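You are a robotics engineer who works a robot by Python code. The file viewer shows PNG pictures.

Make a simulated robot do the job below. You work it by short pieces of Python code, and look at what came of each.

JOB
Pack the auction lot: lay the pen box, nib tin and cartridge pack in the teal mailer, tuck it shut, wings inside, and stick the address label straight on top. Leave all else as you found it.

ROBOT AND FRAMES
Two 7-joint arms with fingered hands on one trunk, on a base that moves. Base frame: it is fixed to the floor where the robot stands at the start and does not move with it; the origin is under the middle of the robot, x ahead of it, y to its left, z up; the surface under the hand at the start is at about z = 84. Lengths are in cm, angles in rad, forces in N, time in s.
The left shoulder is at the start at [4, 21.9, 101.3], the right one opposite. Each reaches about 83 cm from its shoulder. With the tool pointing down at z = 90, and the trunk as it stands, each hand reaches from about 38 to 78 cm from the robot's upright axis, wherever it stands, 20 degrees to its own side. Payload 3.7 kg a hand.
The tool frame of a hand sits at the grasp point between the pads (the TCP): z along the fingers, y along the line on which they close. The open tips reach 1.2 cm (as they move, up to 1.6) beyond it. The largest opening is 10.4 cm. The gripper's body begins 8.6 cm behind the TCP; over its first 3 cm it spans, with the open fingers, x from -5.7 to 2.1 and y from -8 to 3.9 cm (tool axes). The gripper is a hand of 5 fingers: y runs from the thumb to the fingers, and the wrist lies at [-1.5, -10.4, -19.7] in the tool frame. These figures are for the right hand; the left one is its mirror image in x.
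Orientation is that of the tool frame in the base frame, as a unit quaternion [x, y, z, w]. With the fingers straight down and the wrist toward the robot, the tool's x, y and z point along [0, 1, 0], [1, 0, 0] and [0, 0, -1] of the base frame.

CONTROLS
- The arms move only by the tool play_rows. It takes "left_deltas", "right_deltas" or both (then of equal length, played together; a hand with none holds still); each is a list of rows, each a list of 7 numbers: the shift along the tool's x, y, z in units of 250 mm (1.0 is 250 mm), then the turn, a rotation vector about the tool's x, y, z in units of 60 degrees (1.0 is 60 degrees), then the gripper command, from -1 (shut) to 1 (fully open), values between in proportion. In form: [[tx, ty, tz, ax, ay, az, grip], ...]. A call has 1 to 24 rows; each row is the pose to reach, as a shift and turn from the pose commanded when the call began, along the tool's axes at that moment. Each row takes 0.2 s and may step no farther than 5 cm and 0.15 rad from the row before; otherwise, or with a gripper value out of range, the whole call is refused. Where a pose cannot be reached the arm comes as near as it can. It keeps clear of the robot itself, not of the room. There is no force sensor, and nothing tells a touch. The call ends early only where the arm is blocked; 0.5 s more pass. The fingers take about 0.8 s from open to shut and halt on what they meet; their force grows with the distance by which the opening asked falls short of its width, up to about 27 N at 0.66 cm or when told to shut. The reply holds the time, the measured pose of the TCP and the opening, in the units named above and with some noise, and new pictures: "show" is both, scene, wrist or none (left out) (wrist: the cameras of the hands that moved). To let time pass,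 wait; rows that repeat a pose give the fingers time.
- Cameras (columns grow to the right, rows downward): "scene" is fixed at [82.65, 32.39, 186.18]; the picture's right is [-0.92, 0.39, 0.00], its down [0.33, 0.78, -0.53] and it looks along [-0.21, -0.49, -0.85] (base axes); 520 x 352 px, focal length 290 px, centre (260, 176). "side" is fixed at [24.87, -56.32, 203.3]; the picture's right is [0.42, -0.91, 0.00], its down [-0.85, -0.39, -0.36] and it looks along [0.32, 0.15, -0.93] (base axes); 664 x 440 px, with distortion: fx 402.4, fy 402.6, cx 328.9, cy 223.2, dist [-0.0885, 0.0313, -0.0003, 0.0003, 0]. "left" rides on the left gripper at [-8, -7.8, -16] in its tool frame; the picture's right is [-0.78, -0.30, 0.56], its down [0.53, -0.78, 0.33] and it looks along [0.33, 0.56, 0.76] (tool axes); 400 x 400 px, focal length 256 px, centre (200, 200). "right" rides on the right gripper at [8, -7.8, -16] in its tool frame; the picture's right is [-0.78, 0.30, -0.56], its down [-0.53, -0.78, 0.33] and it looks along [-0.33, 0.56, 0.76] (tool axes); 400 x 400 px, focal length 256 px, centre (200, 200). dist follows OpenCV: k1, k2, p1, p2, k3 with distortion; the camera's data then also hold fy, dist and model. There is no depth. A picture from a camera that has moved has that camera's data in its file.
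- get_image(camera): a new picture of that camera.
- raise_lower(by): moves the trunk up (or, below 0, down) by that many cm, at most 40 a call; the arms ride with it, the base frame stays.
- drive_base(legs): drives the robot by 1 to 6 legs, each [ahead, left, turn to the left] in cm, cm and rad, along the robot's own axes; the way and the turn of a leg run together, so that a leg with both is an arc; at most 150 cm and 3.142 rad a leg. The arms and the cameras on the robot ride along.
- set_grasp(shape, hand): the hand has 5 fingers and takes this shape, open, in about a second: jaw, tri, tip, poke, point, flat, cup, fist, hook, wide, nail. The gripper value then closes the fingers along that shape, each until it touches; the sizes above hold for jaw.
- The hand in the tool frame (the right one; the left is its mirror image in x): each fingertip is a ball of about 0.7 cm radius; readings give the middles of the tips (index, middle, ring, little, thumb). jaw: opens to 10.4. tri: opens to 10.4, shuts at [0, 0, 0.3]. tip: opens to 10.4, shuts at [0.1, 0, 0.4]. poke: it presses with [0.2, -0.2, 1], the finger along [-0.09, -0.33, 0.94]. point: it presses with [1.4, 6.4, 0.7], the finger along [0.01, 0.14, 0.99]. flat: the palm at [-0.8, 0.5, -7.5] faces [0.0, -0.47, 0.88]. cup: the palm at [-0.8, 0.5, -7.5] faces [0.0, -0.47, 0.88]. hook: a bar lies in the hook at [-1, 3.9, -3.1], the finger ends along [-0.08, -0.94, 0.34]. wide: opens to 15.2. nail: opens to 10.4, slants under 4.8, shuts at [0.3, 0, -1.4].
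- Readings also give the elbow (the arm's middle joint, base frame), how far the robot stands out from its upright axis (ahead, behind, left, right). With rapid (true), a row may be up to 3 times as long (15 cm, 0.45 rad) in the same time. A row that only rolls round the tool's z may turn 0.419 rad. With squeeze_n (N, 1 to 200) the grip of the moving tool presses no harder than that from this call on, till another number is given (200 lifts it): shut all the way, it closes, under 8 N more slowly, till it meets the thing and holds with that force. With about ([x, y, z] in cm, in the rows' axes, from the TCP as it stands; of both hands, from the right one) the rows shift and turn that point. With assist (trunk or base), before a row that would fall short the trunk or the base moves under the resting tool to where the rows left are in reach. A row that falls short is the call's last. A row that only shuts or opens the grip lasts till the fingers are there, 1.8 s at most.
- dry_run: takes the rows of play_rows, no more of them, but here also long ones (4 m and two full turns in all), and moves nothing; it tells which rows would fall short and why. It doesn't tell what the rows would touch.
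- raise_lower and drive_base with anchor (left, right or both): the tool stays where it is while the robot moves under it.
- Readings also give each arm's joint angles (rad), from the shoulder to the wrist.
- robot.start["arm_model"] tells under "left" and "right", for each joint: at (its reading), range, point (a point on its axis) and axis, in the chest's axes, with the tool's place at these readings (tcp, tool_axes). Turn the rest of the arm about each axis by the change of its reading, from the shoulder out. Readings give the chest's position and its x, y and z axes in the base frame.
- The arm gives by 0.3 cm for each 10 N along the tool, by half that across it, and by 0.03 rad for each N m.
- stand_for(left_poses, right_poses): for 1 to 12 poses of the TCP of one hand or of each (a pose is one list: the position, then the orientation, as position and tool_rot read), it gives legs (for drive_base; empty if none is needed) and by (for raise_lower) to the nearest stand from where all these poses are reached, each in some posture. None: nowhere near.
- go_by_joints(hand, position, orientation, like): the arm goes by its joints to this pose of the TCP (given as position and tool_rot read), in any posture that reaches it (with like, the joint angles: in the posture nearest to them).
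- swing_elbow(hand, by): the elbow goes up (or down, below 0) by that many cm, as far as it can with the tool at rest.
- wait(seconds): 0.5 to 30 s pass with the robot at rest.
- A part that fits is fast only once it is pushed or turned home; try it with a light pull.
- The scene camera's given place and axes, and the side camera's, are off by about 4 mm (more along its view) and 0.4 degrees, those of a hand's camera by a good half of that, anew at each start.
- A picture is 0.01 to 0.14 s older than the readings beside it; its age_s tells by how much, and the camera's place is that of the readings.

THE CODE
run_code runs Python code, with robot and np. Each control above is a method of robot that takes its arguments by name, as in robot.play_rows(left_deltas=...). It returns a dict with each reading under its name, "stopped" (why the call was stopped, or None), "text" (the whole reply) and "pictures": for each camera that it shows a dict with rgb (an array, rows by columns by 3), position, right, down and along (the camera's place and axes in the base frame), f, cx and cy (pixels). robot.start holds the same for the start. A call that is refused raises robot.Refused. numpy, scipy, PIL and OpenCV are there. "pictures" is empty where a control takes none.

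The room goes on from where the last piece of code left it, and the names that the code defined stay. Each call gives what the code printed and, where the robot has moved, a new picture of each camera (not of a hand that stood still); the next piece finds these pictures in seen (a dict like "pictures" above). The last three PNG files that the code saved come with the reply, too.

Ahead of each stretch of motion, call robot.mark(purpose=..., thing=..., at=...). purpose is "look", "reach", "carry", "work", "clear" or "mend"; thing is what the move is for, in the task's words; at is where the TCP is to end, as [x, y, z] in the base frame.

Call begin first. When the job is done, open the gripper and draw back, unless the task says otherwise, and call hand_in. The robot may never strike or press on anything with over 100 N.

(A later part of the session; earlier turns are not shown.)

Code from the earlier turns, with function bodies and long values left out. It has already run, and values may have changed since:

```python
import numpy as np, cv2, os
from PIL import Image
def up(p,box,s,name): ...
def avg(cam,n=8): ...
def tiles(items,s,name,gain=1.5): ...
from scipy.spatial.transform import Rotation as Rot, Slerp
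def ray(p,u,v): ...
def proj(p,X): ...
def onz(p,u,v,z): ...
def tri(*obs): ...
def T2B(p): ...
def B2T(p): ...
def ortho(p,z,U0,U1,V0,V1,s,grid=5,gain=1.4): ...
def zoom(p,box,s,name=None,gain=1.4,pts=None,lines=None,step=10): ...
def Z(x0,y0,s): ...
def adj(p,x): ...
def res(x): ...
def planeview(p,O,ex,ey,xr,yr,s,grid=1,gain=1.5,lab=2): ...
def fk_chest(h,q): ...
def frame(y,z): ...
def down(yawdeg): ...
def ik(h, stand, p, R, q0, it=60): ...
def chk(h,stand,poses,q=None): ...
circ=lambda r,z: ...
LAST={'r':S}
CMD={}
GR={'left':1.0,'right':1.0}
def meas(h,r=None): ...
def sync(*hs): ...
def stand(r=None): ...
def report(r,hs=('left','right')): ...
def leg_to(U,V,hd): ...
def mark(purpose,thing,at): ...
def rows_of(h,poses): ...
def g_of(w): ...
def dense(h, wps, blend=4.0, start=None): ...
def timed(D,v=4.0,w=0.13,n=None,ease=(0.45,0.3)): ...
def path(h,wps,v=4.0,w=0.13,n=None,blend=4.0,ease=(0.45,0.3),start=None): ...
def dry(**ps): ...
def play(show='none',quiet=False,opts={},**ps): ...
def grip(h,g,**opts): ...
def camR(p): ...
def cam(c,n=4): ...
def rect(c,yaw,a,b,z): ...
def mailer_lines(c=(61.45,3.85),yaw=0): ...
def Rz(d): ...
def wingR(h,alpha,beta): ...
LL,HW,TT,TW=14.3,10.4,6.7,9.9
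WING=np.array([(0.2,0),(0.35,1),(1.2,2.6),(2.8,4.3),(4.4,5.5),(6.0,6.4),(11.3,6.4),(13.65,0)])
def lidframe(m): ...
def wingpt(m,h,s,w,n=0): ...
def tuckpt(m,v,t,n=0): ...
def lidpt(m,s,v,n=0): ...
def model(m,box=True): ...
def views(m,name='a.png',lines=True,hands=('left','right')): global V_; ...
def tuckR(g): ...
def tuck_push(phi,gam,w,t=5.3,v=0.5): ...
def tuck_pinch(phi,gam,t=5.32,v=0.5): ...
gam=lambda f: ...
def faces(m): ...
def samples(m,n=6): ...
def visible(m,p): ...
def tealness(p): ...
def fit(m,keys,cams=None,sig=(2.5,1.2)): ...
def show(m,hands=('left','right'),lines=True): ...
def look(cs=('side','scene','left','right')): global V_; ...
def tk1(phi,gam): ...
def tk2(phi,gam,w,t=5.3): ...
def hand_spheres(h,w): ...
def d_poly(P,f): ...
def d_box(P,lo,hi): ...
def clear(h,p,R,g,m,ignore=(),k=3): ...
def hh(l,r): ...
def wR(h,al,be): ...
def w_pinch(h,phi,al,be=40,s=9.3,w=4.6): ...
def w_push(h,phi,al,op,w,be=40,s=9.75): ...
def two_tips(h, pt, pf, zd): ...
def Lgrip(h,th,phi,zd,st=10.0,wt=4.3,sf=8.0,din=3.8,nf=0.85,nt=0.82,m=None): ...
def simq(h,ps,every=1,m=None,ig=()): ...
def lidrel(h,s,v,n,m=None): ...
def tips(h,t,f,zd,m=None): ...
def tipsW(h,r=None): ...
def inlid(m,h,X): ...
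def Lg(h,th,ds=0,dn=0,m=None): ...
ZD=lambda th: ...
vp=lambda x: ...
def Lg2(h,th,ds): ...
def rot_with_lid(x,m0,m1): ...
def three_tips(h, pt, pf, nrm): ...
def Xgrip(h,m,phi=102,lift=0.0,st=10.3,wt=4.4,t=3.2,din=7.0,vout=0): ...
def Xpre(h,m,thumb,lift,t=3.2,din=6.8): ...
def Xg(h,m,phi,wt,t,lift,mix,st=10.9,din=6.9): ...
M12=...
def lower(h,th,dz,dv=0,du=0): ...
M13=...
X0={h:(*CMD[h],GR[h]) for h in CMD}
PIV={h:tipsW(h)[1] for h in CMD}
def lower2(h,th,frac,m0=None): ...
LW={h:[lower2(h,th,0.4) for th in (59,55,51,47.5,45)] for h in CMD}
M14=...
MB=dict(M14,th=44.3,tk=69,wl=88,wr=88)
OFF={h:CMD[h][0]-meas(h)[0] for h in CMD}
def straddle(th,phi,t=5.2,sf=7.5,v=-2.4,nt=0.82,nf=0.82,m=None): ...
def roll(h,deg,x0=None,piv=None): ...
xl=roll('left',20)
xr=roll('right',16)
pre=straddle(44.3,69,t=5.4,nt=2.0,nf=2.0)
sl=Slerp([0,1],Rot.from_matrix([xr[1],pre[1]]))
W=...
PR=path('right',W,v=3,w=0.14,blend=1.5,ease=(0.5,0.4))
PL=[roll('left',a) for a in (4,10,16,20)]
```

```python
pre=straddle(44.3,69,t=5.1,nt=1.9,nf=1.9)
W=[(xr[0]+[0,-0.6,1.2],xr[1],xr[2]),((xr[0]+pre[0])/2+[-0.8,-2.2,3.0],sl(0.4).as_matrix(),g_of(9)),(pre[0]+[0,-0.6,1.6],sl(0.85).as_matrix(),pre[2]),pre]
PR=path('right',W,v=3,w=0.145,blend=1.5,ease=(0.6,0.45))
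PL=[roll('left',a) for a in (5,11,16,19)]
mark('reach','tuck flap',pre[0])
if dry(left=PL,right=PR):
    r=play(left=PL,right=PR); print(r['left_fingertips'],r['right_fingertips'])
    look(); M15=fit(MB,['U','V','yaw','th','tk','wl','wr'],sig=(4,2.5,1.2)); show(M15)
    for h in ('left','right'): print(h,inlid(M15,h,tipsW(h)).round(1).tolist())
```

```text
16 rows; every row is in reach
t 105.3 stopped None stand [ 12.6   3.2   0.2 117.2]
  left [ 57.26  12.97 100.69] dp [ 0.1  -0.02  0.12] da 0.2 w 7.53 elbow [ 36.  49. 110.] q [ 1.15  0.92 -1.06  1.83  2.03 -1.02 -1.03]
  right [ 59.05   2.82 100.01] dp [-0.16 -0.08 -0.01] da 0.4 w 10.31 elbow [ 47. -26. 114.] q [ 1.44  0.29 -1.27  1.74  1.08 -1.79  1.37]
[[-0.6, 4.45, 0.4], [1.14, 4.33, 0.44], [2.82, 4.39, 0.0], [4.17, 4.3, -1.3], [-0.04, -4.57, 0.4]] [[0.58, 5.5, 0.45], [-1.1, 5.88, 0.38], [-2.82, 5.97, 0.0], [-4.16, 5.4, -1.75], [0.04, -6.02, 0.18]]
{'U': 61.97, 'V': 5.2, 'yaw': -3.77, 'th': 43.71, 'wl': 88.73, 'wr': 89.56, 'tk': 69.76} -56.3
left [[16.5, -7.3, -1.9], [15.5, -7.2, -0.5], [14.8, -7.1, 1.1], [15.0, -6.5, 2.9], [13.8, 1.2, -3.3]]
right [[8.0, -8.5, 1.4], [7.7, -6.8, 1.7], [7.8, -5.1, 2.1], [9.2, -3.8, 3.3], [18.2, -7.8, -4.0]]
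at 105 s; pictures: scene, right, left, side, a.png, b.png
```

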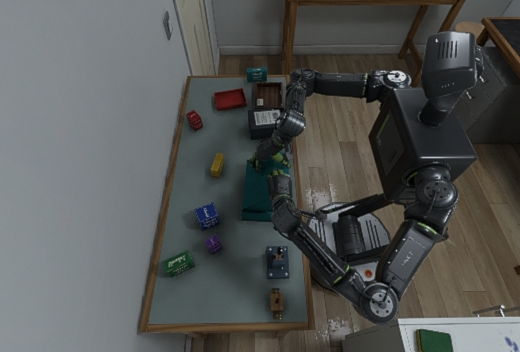

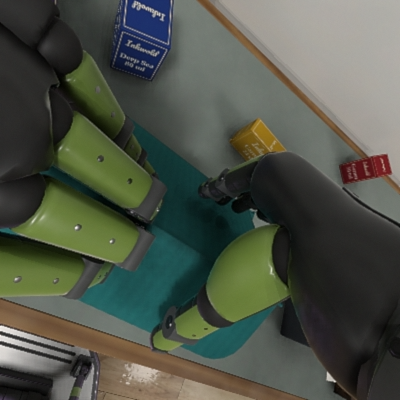

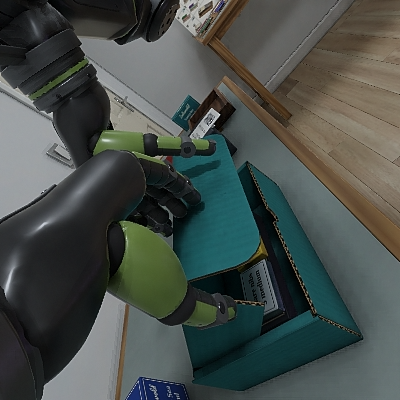

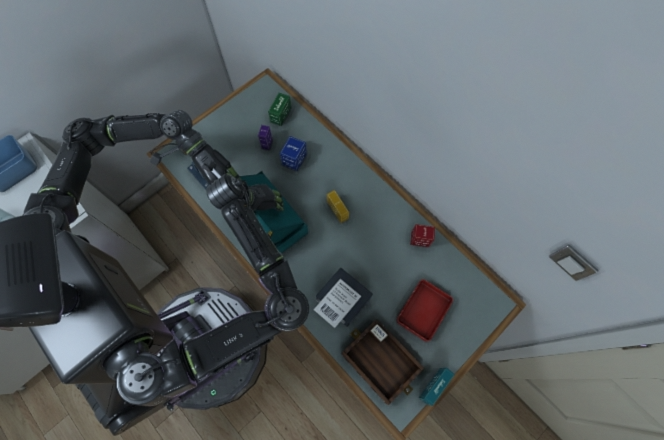

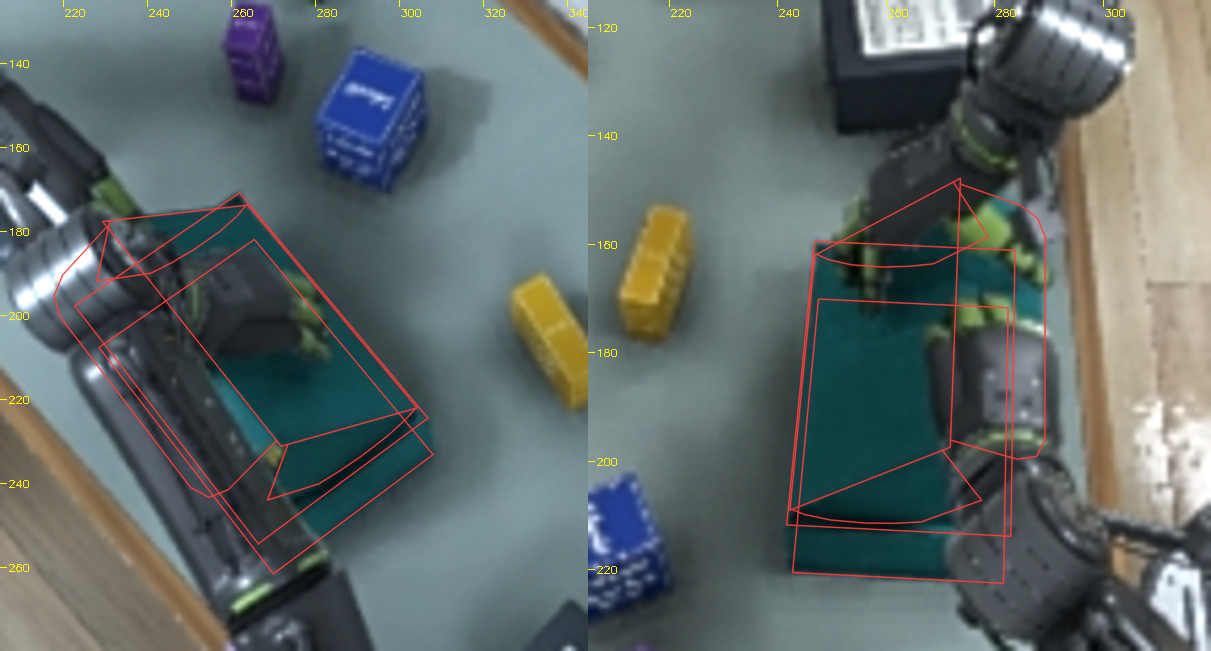

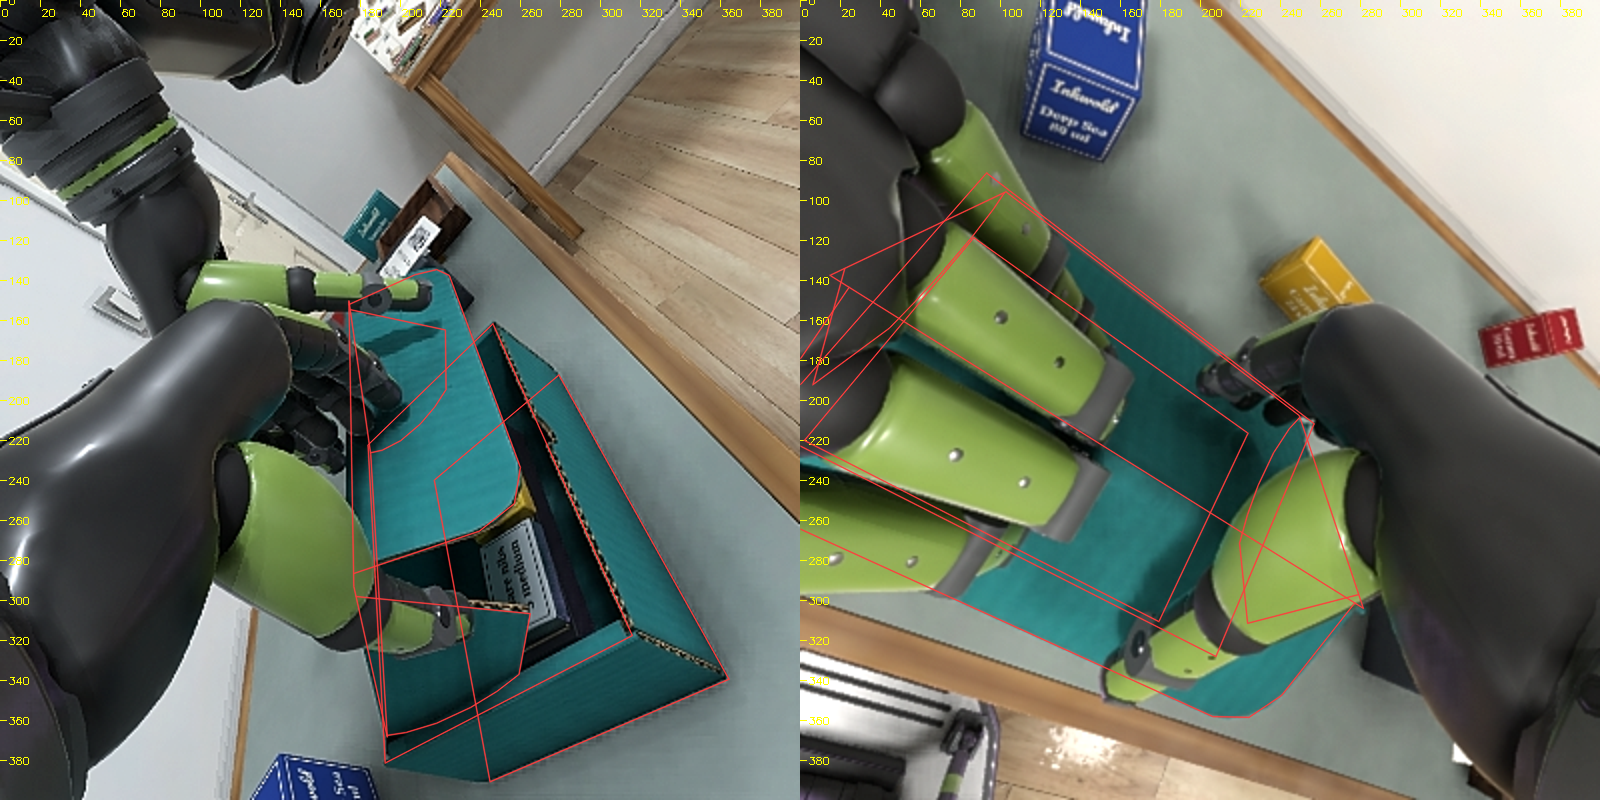

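```python
MB=dict(M15); OFF={h:CMD[h][0]-meas(h)[0] for h in CMD}
SR=[straddle(th,phi,t=t,nt=nt,nf=nf,sf=7.6) for th,phi,t,nt,nf in [(43.7,70,5.1,1.2,1.1),(43,74,5.1,.8,.8),(41.5,83,5.05,.78,.8),(39.5,92,5.0,.76,.8),(37.5,100,4.9,.74,.8),(36,106,4.85,.72,.8),(35,109,4.8,.7,.8)]]
print([round(float(Rot.from_matrix(b[1]@a[1].T).magnitude()),2) for a,b in zip([CMD['right']]+SR[:-1],SR)],[round(float(x[2]+1)*5.2,1) for x in SR],[round(float(hh((*CMD['left'],GR['left']),x)),1) for x in SR])
if dry(right=SR):
    mark('work','tuck flap',SR[-1][0])
    r=play(right=SR); print(r['right_fingertips'])
    look(); M16=fit(dict(MB,th=35,tk=107),['U','V','yaw','th','tk'],sig=(4,2.5,1.2)); show(M16)
    print(inlid(M16,'right',tipsW('right')).round(1).tolist())
    zoom(V_['left'],(170,120,370,400),4.2,'c.png',gain=1.6,lines=model(M16))
```

```text
[0.01, 0.05, 0.09, 0.09, 0.08, 0.06, 0.03] [9.7, 9.1, 8.6, 8.0, 7.4, 6.9, 6.7] [3.1, 3.0, 2.9, 2.8, 2.8, 2.8, 2.7]
7 rows; every row is in reach
t 107.2 stopped None stand [ 12.6   3.2   0.2 117.2]
  right [59.33  2.98 96.45] dp [-0.16 -0.07  0.04] da 0.5 w 8.62 elbow [ 47. -27. 111.] q [ 1.37  0.33 -1.47  2.01  0.61 -1.76  1.6 ]
[[0.58, 5.03, 0.54], [-1.11, 5.01, 0.39], [-2.79, 4.79, 0.06], [-4.26, 4.8, -1.43], [0.02, -4.46, 0.36]]
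{'U': 61.96, 'V': 5.3, 'yaw': -4.01, 'th': 42.41, 'wl': 88.73, 'wr': 89.56, 'tk': 104.93} -66.9
[[6.9, -8.5, 0.5], [7.0, -6.8, 0.6], [7.4, -5.2, 0.7], [8.5, -3.7, 1.6], [13.0, -7.9, -6.7]]
at 107 s; pictures: scene, right, side, a.png, b.png, c.png
```

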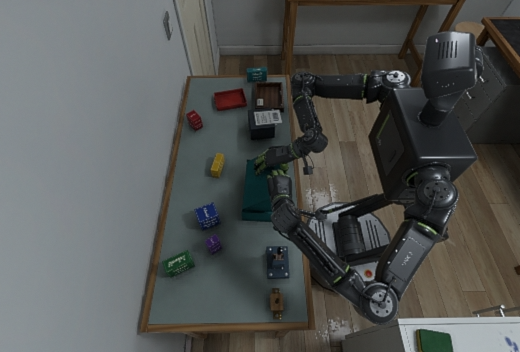

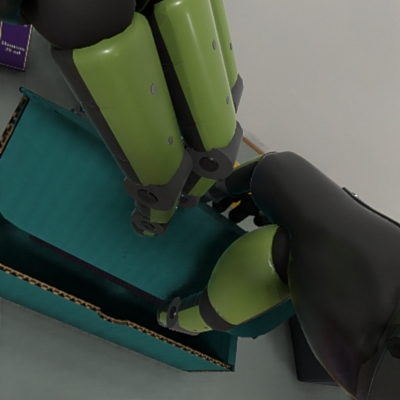

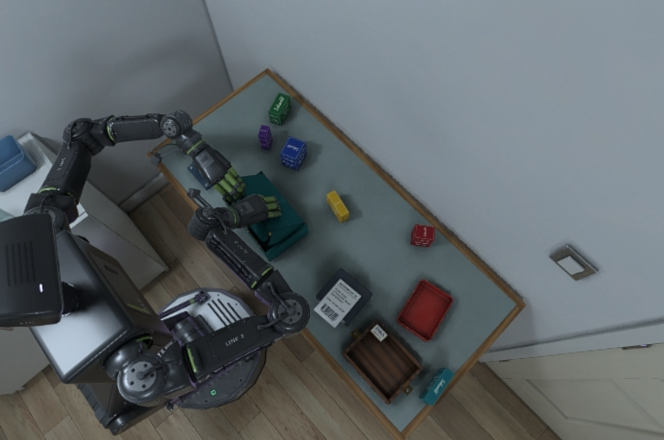

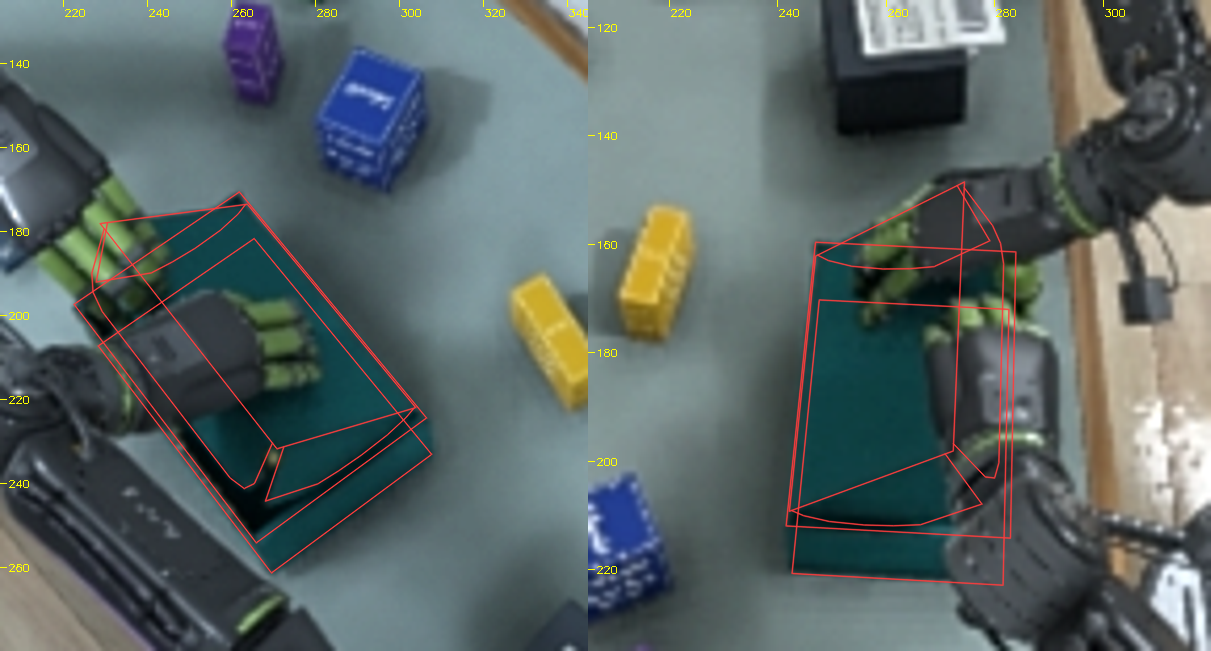

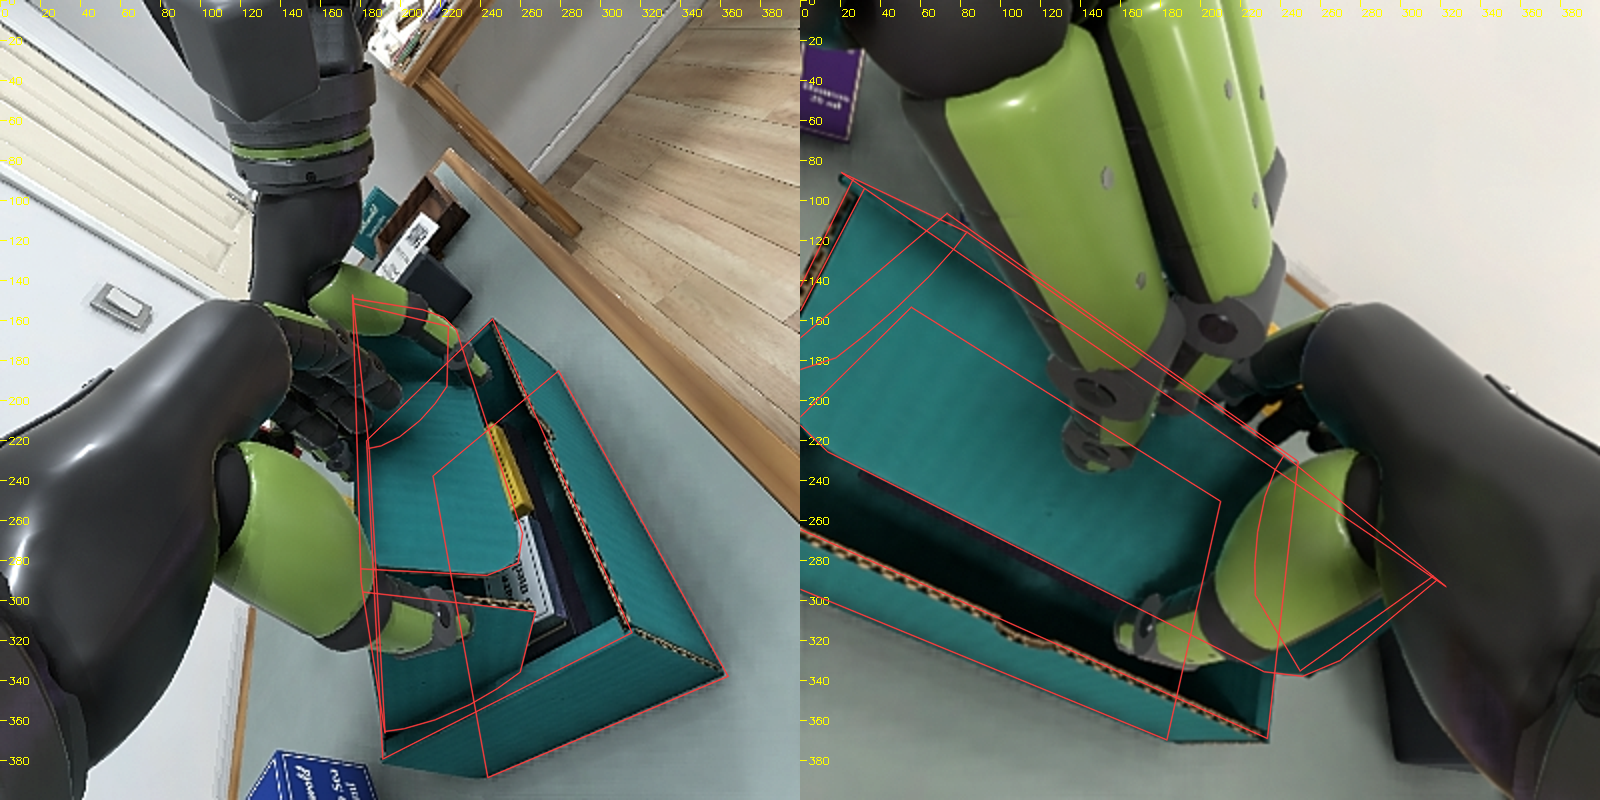

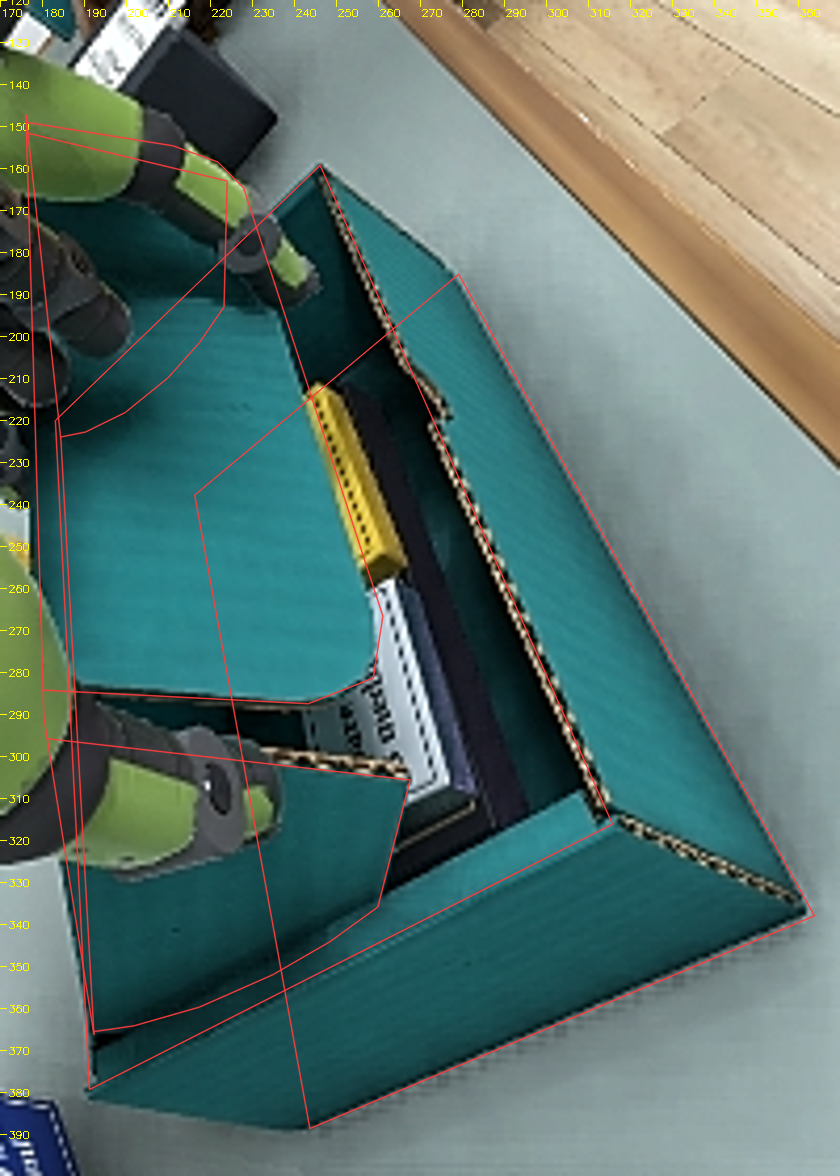

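```python
r=play(opts=dict(squeeze_n=24),right=[(*CMD['right'],GR['right'])]*3); print(r['right_fingertips'])
look(); M17=fit(dict(M16,th=38,tk=107),['U','V','yaw','th','tk'],sig=(4,2.5,1.2)); show(M17)
print(inlid(M17,'right',tipsW('right')).round(1).tolist())
zoom(V_['left'],(170,120,370,400),4.2,'c.png',gain=1.6,lines=model(M17))
```

```text
t 108.3 stopped None stand [ 12.6   3.3   0.2 117.2]
  right [59.42  2.99 96.55] dp [-0.06 -0.06  0.14] da 0.4 w 7.59 elbow [ 47. -27. 112.] q [ 1.37  0.33 -1.47  2.01  0.61 -1.76  1.6 ]
[[0.65, 4.79, 0.44], [-1.07, 4.79, 0.41], [-2.7, 4.54, -0.04], [-4.21, 4.12, -1.17], [0.03, -4.25, 0.31]]
{'U': 61.79, 'V': 5.3, 'yaw': -4.29, 'th': 43.46, 'wl': 88.73, 'wr': 89.56, 'tk': 99.41} -65.9
[[7.0, -8.6, 0.5], [7.0, -6.9, 0.6], [7.5, -5.3, 0.7], [8.6, -3.8, 1.0], [12.6, -7.9, -6.5]]
at 108 s; pictures: scene, right, side, a.png, b.png, c.png
```

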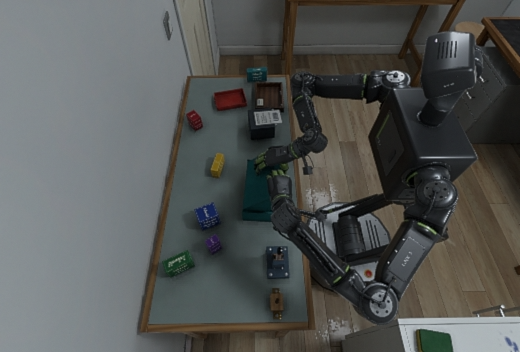

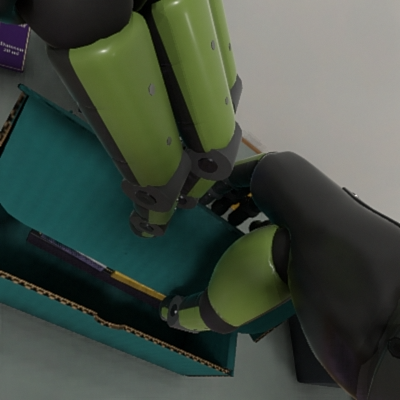

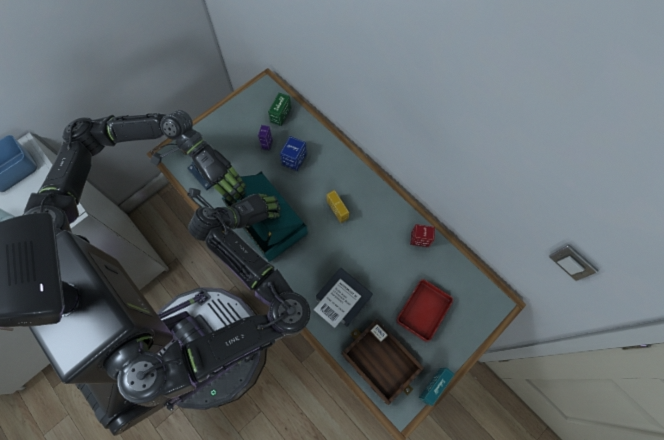

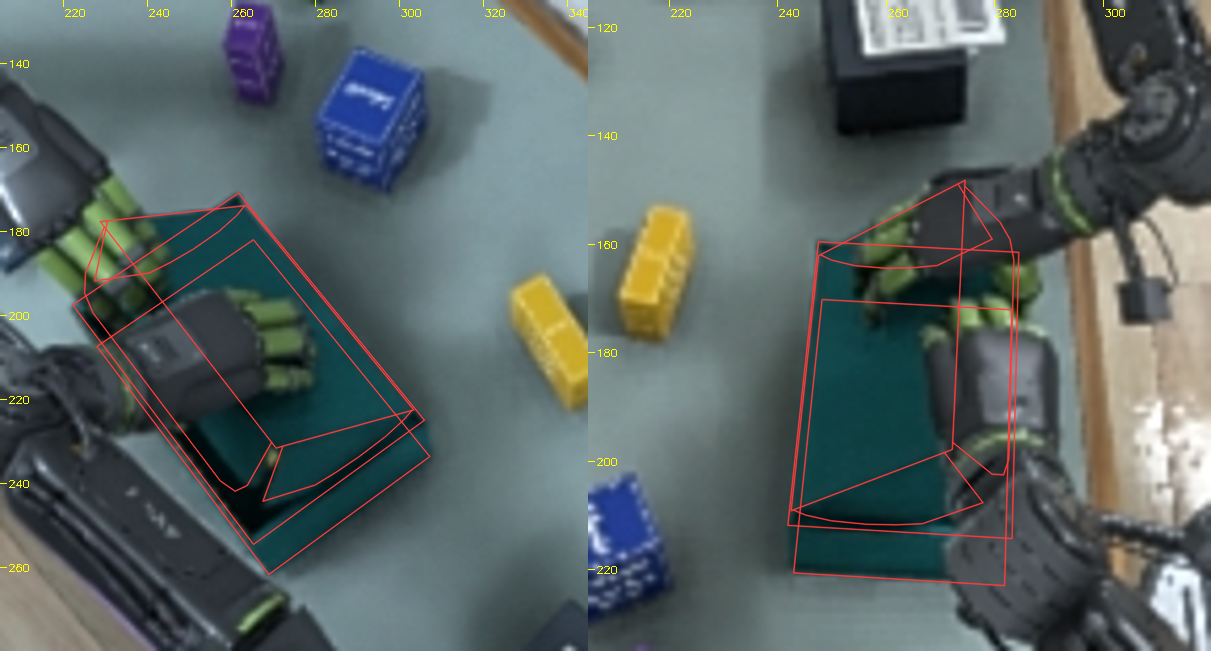

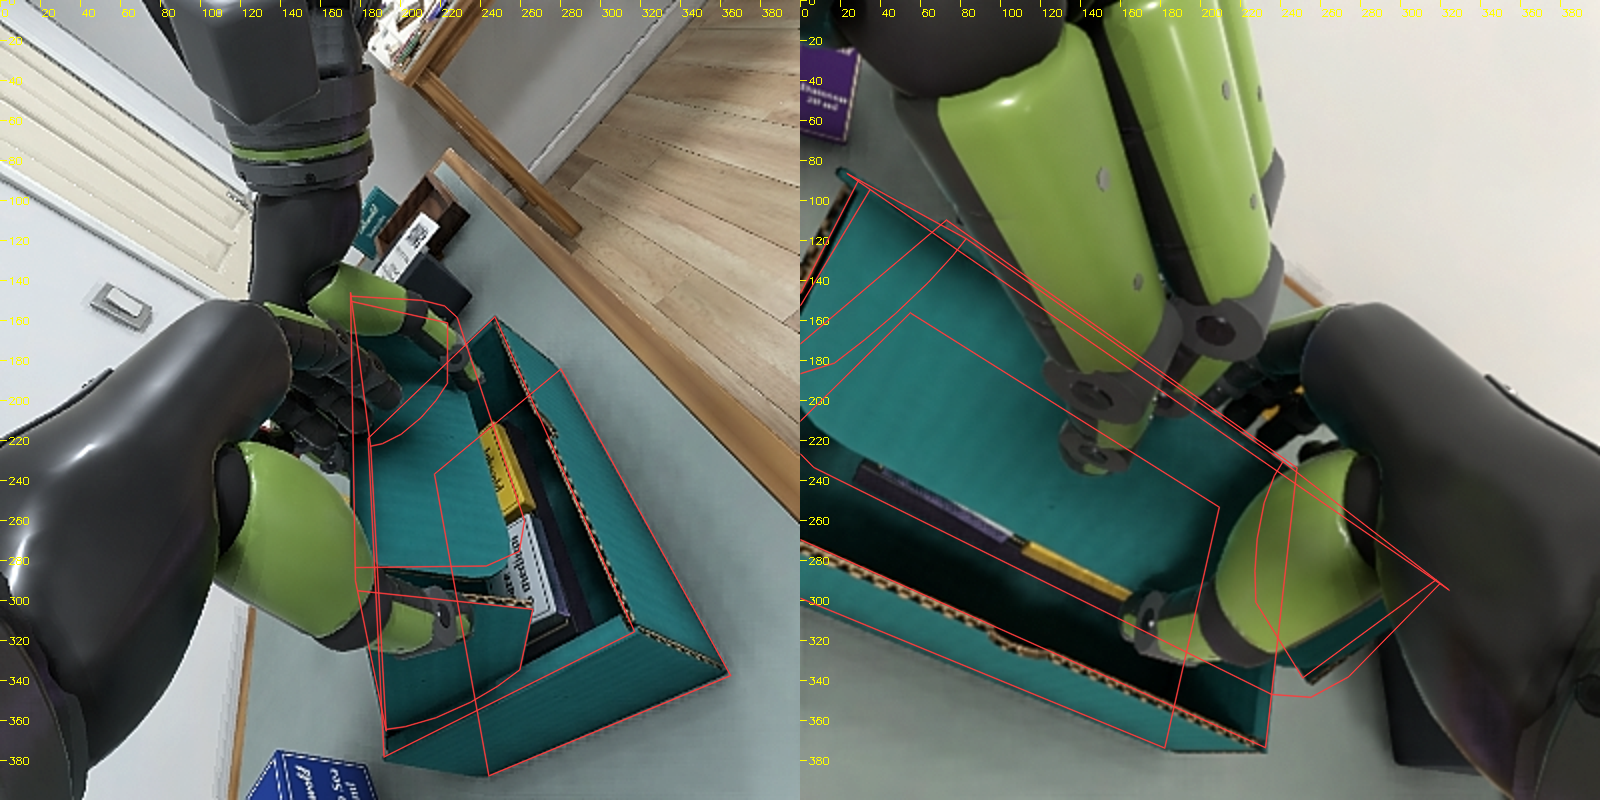

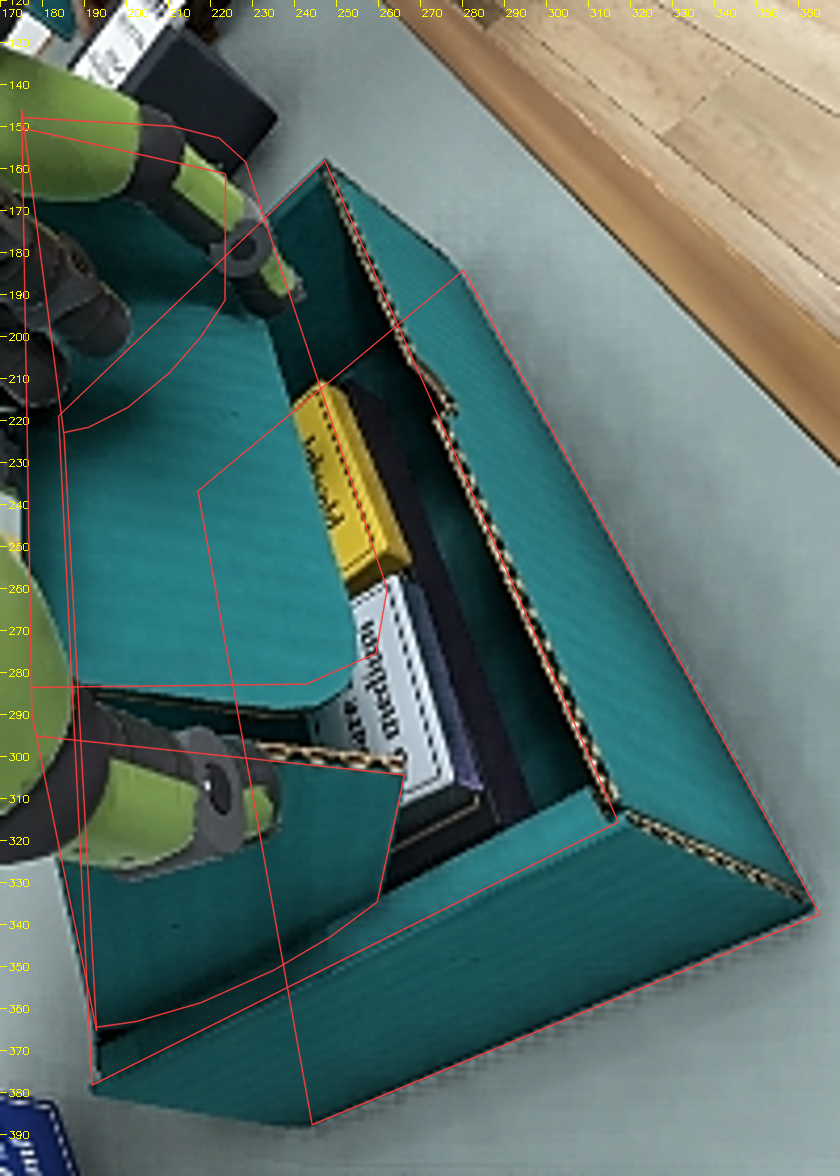

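```python
look()
m=dict(M16); m['tk']=110
print(m)
show(m)
Image.fromarray(np.hstack([zoom(V_[c],(0,0,400,400),2.0,gain=1.5,step=20) for c in ('left','right')])).save('c.png')
for h in ('left','right'):
    T=tipsW(h); print(h); print(np.round(T,2)); print(np.round(inlid(m,'left',T)+[0,HW,0],2))
```

```text
{'U': np.float64(61.955275502724234), 'V': np.float64(5.304013269469922), 'yaw': np.float64(-4.012457882496837), 'th': np.float64(42.41283885958011), 'wl': np.float64(88.73123299105235), 'wr': np.float64(89.5634016864983), 'tk': 110}
left
[[ 56.19   8.72 101.58]
 [ 57.97   8.73 101.92]
 [ 59.49   8.73 102.58]
 [ 60.61   9.18 104.01]
 [ 57.79  17.15  98.74]]
[[16.51  3.01 -1.63]
 [15.43  3.14 -0.18]
 [14.76  3.24  1.32]
 [14.92  3.78  3.12]
 [13.85 11.53 -3.06]]
right
[[64.25  3.35 96.86]
 [64.14  1.63 96.88]
 [63.73  0.02 97.28]
 [63.05 -1.45 98.33]
 [55.28  3.26 95.59]]
[[ 7.11 -1.79  0.56]
 [ 7.12 -3.51  0.58]
 [ 7.61 -5.14  0.68]
 [ 8.74 -6.66  1.07]
 [12.86 -2.5  -6.41]]
at 108 s; pictures: a.png, b.png, c.png
```

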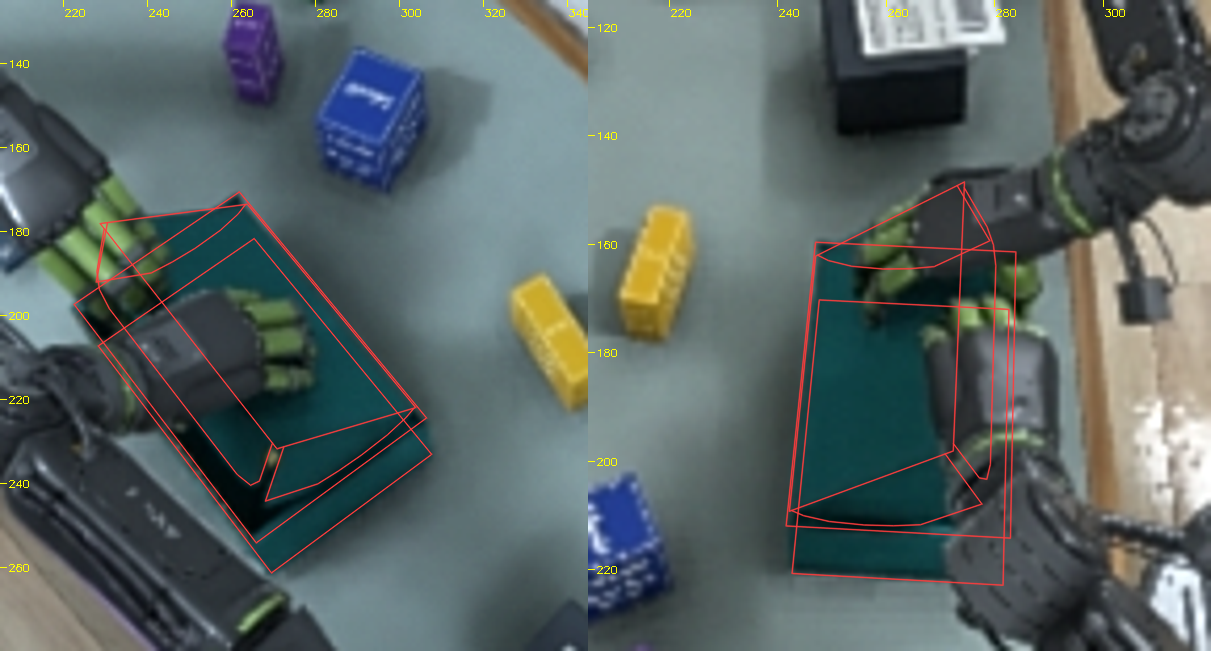

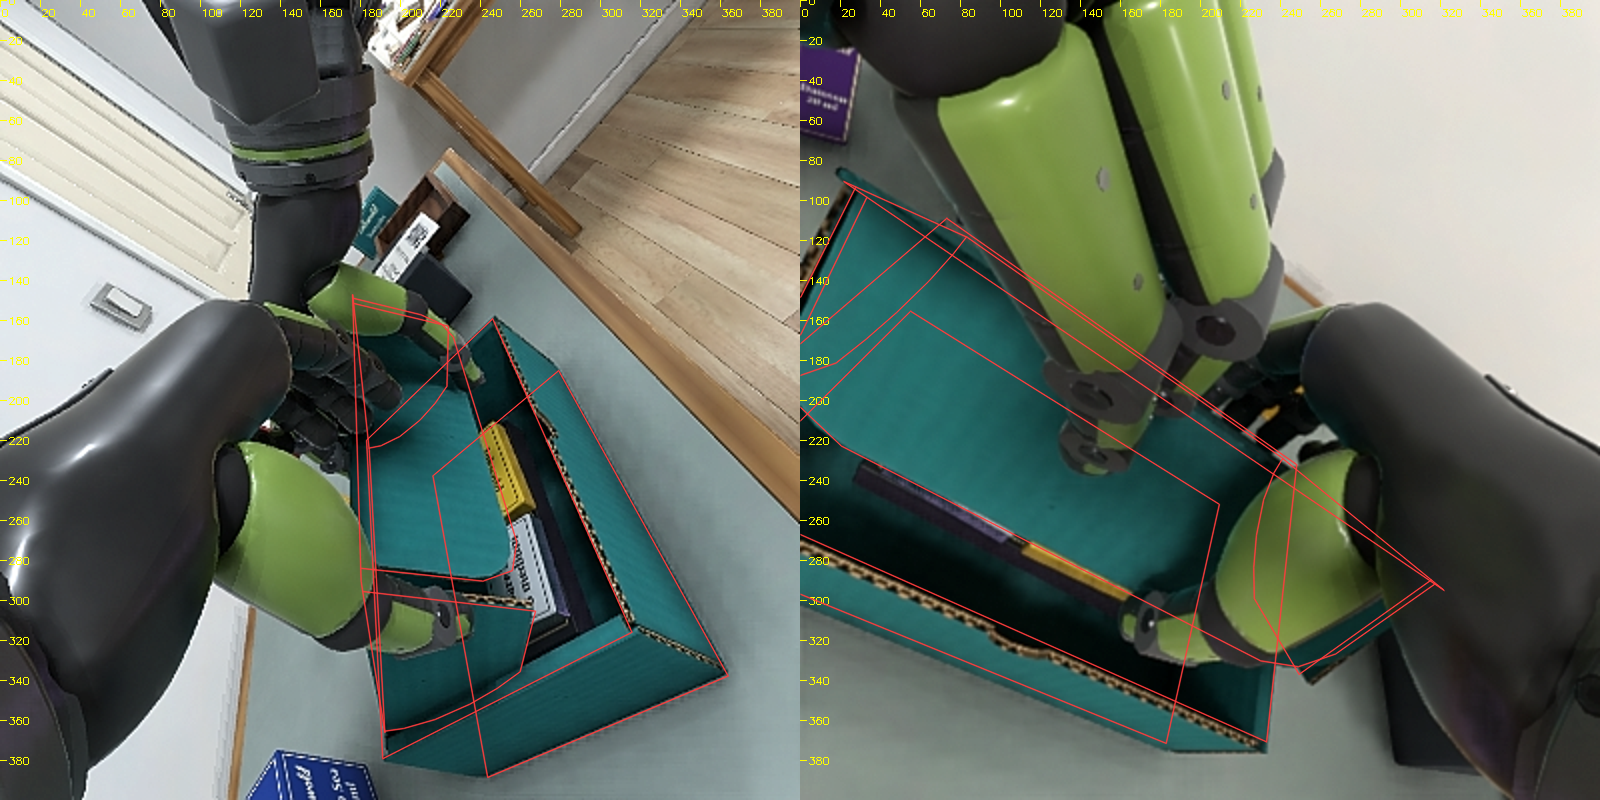

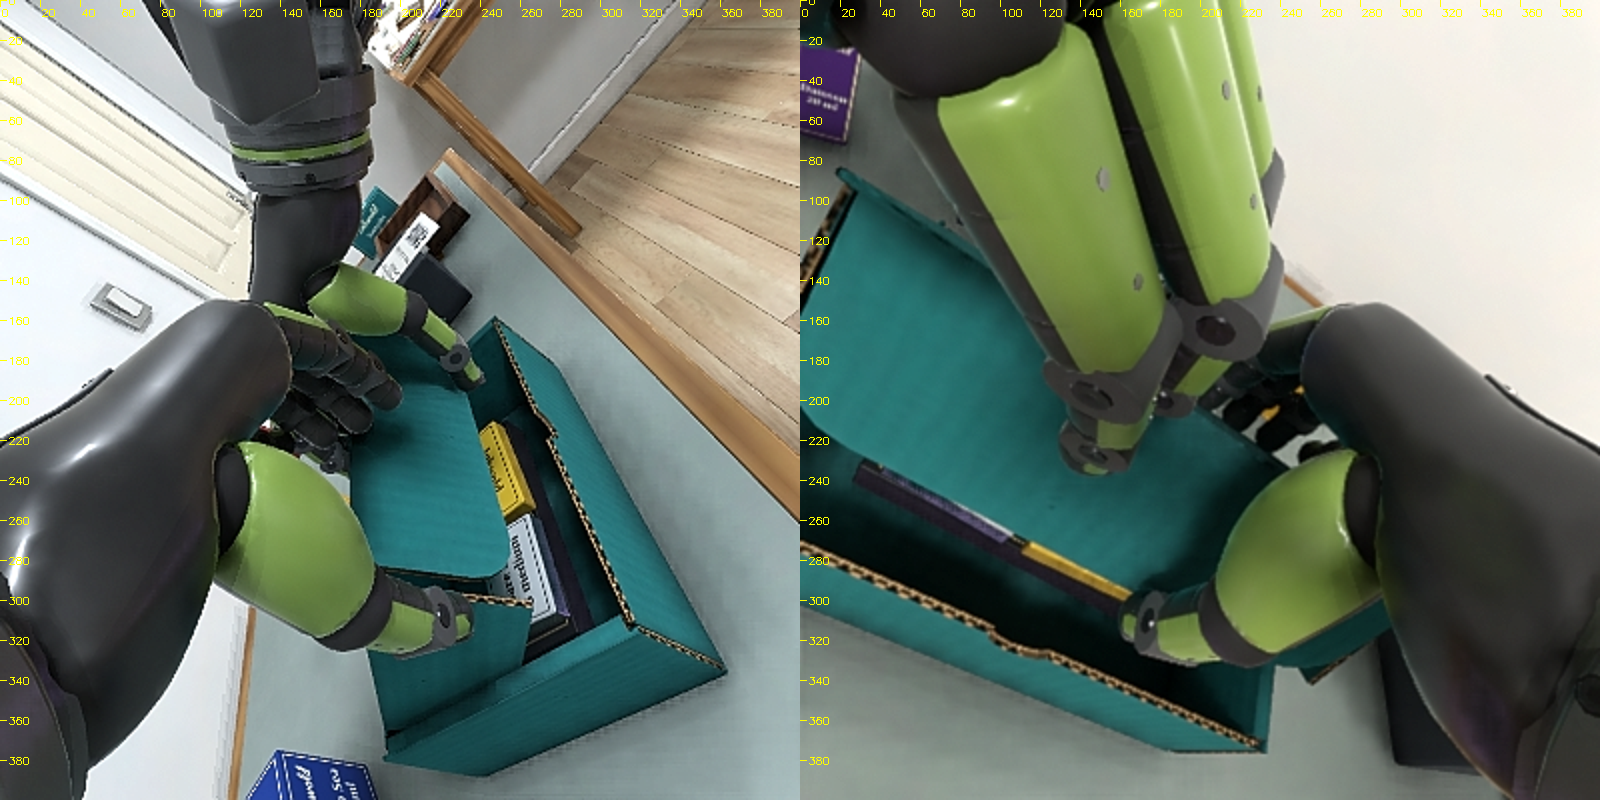

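```python
MB=dict(M16,tk=110)
L0=(CMD['left'][0].copy(),CMD['left'][1].copy(),GR['left']); R0=(CMD['right'][0].copy(),CMD['right'][1].copy(),GR['right'])
def leftat(th,extra=0.0,m0=None):
    m0=m0 or MB
    d=lidpt(dict(m0,th=th),LL,3,0)-lidpt(m0,LL,3,0)
    return (L0[0]+d+Rz(m0['yaw'])@np.array([-extra,0,0]),L0[1],L0[2])
print(OFF, WING, LL,TT,TW,HW)
for th in (42.4,38,35,32,28,25,22):
    l=leftat(th,0.3*(42.4-th)/17)
    r=straddle(min(th,35),109,t=4.8 if th>30 else 4.5,sf=7.6)
    m=dict(MB,th=th,tk=109)
    print(th,np.round(l[0],2),np.round(r[0],2),round((r[2]+1)*5.2,2),'hh %.1f'%hh(l,r),'|',clear('left',*l,m,k=3),'|',clear('right',*r,m,k=5))
print(R0)
```

```text
{'left': array([-0.1 ,  0.02, -0.12]), 'right': array([0.16, 0.08, 0.01])} [[ 0.2   0.  ]
 [ 0.35  1.  ]
 [ 1.2   2.6 ]
 [ 2.8   4.3 ]
 [ 4.4   5.5 ]
 [ 6.    6.4 ]
 [11.3   6.4 ]
 [13.65  0.  ]] 14.3 6.7 9.9 10.4
42.4 [ 57.15  12.99 100.57] [59.41  3.17 96.43] 6.81 hh 2.6 | middle_tip/lid 0.4 middle_tip/flap 0.4 ring_tip/lid 0.5 | index_tip/lid -0.8 middle_tip/lid -0.8 ring_tip/lid -0.7 index/lid -0.3 thumb_tip/flap -0.3
38 [56.37 13.05 99.73] [59.41  3.17 96.43] 6.81 hh 2.6 | ring_tip/flap 0.4 ring_tip/lid 0.4 middle_tip/lid 0.5 | index_tip/lid -0.3 middle_tip/lid -0.3 thumb_tip/flap -0.2 ring_tip/lid -0.1 index/lid 0.3
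35 [55.87 13.08 99.13] [59.41  3.17 96.43] 6.81 hh 2.6 | ring_tip/lid 0.4 ring_tip/flap 0.4 middle_tip/flap 0.6 | thumb_tip/flap -0.1 middle_tip/lid 0.1 index_tip/lid 0.1 ring_tip/lid 0.3 thumb/flap 0.5
32 [55.4  13.11 98.5 ] [59.18  3.19 95.91] 6.81 hh 2.6 | ring_tip/lid 0.4 ring_tip/flap 0.4 middle_tip/lid 0.6 | thumb_tip/flap -0.1 middle_tip/lid 0.1 index_tip/lid 0.1 ring_tip/lid 0.3 thumb/flap 0.5
28 [54.84 13.15 97.64] [58.94  3.2  95.35] 6.69 hh 2.6 | ring_tip/lid 0.4 ring_tip/flap 0.4 middle_tip/flap 0.7 | thumb_tip/flap -0.1 middle_tip/lid 0.0 index_tip/lid 0.0 ring_tip/lid 0.3 thumb/flap 0.5
25 [54.45 13.18 96.97] [58.76  3.22 94.8 ] 6.69 hh 2.6 | ring_tip/lid 0.4 ring_tip/flap 0.4 middle_tip/lid 0.7 | thumb_tip/flap -0.1 index_tip/lid 0.0 middle_tip/lid 0.0 ring_tip/lid 0.3 thumb/flap 0.5
22 [54.1  13.2  96.28] [58.61  3.23 94.25] 6.69 hh 2.6 | ring_tip/lid 0.4 ring_tip/flap 0.4 middle_tip/lid 0.8 | thumb_tip/flap -0.1 middle_tip/lid 0.0 index_tip/lid 0.0 thumb_tip/wallF 0.1 ring_tip/lid 0.3
(array([59.48,  3.05, 96.41]), array([[ 0.07,  0.99,  0.15],
       [ 1.  , -0.06, -0.01],
       [-0.  ,  0.15, -0.99]]), np.float64(0.2862159960570352))
at 108 s; pictures: none, as the robot has not moved
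```

```python
ths=[40.5,38,35.5,33.5,32.5]
Ls=[]; Rs=[]
r35=straddle(35,109,t=4.8,sf=7.6); dR=R0[0]-r35[0]
for th in ths:
    l=leftat(th-1.5*(42.4-th)/10,0.3*(42.4-th)/17); Ls.append(l)
    r=straddle(min(th,35),109,t=4.8,sf=7.6); Rs.append((r[0]+dR,r[1],R0[2]))
mark('work','lid of the teal mailer: press it down with the flap folded in',Ls[-1][0])
print(dry(left=Ls,right=Rs))
play(left=Ls,right=Rs,opts={'squeeze_n':24})
look()
M18=fit(dict(MB,th=33,tk=109),['U','V','yaw','th'])
show(M18)
Image.fromarray(np.hstack([zoom(V_[c],(0,0,400,400),2.0,gain=1.5,step=20) for c in ('left','right')])).save('c.png')
for h in ('left','right'):
    T=tipsW(h); print(h); print(np.round(inlid(M18,'left',T)+[0,HW,0],2))
```

```text
5 rows; every row is in reach
True
t 110.7 stopped None stand [ 12.5   3.4   0.2 117.6]
  left [55.29 13.13 98.38] dp [0.01 0.01 0.09] da 0.2 w 7.65 elbow [ 34.  50. 109.] q [ 1.08  0.96 -1.07  1.91  2.   -0.96 -1.04]
  right [59.23  3.1  96.05] dp [-0.05  0.04  0.08] da 0.2 w 6.78 elbow [ 47. -27. 111.] q [ 1.37  0.33 -1.51  2.03  0.55 -1.76  1.64]
{'U': 61.94, 'V': 5.19, 'yaw': -3.34, 'th': 35.51, 'wl': 88.73, 'wr': 89.56, 'tk': 109.0} -70.4
left
[[16.86  3.22 -2.53]
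 [15.61  3.33 -1.22]
 [14.94  3.18  0.17]
 [14.72  3.95  2.  ]
 [14.26 11.7  -4.25]]
right
[[ 7.45 -1.71  0.64]
 [ 7.49 -3.4   0.57]
 [ 8.   -4.9   0.64]
 [ 9.01 -6.57  1.51]
 [13.18 -2.21 -5.35]]
at 111 s; pictures: scene, right, left, side, a.png, b.png, c.png
```

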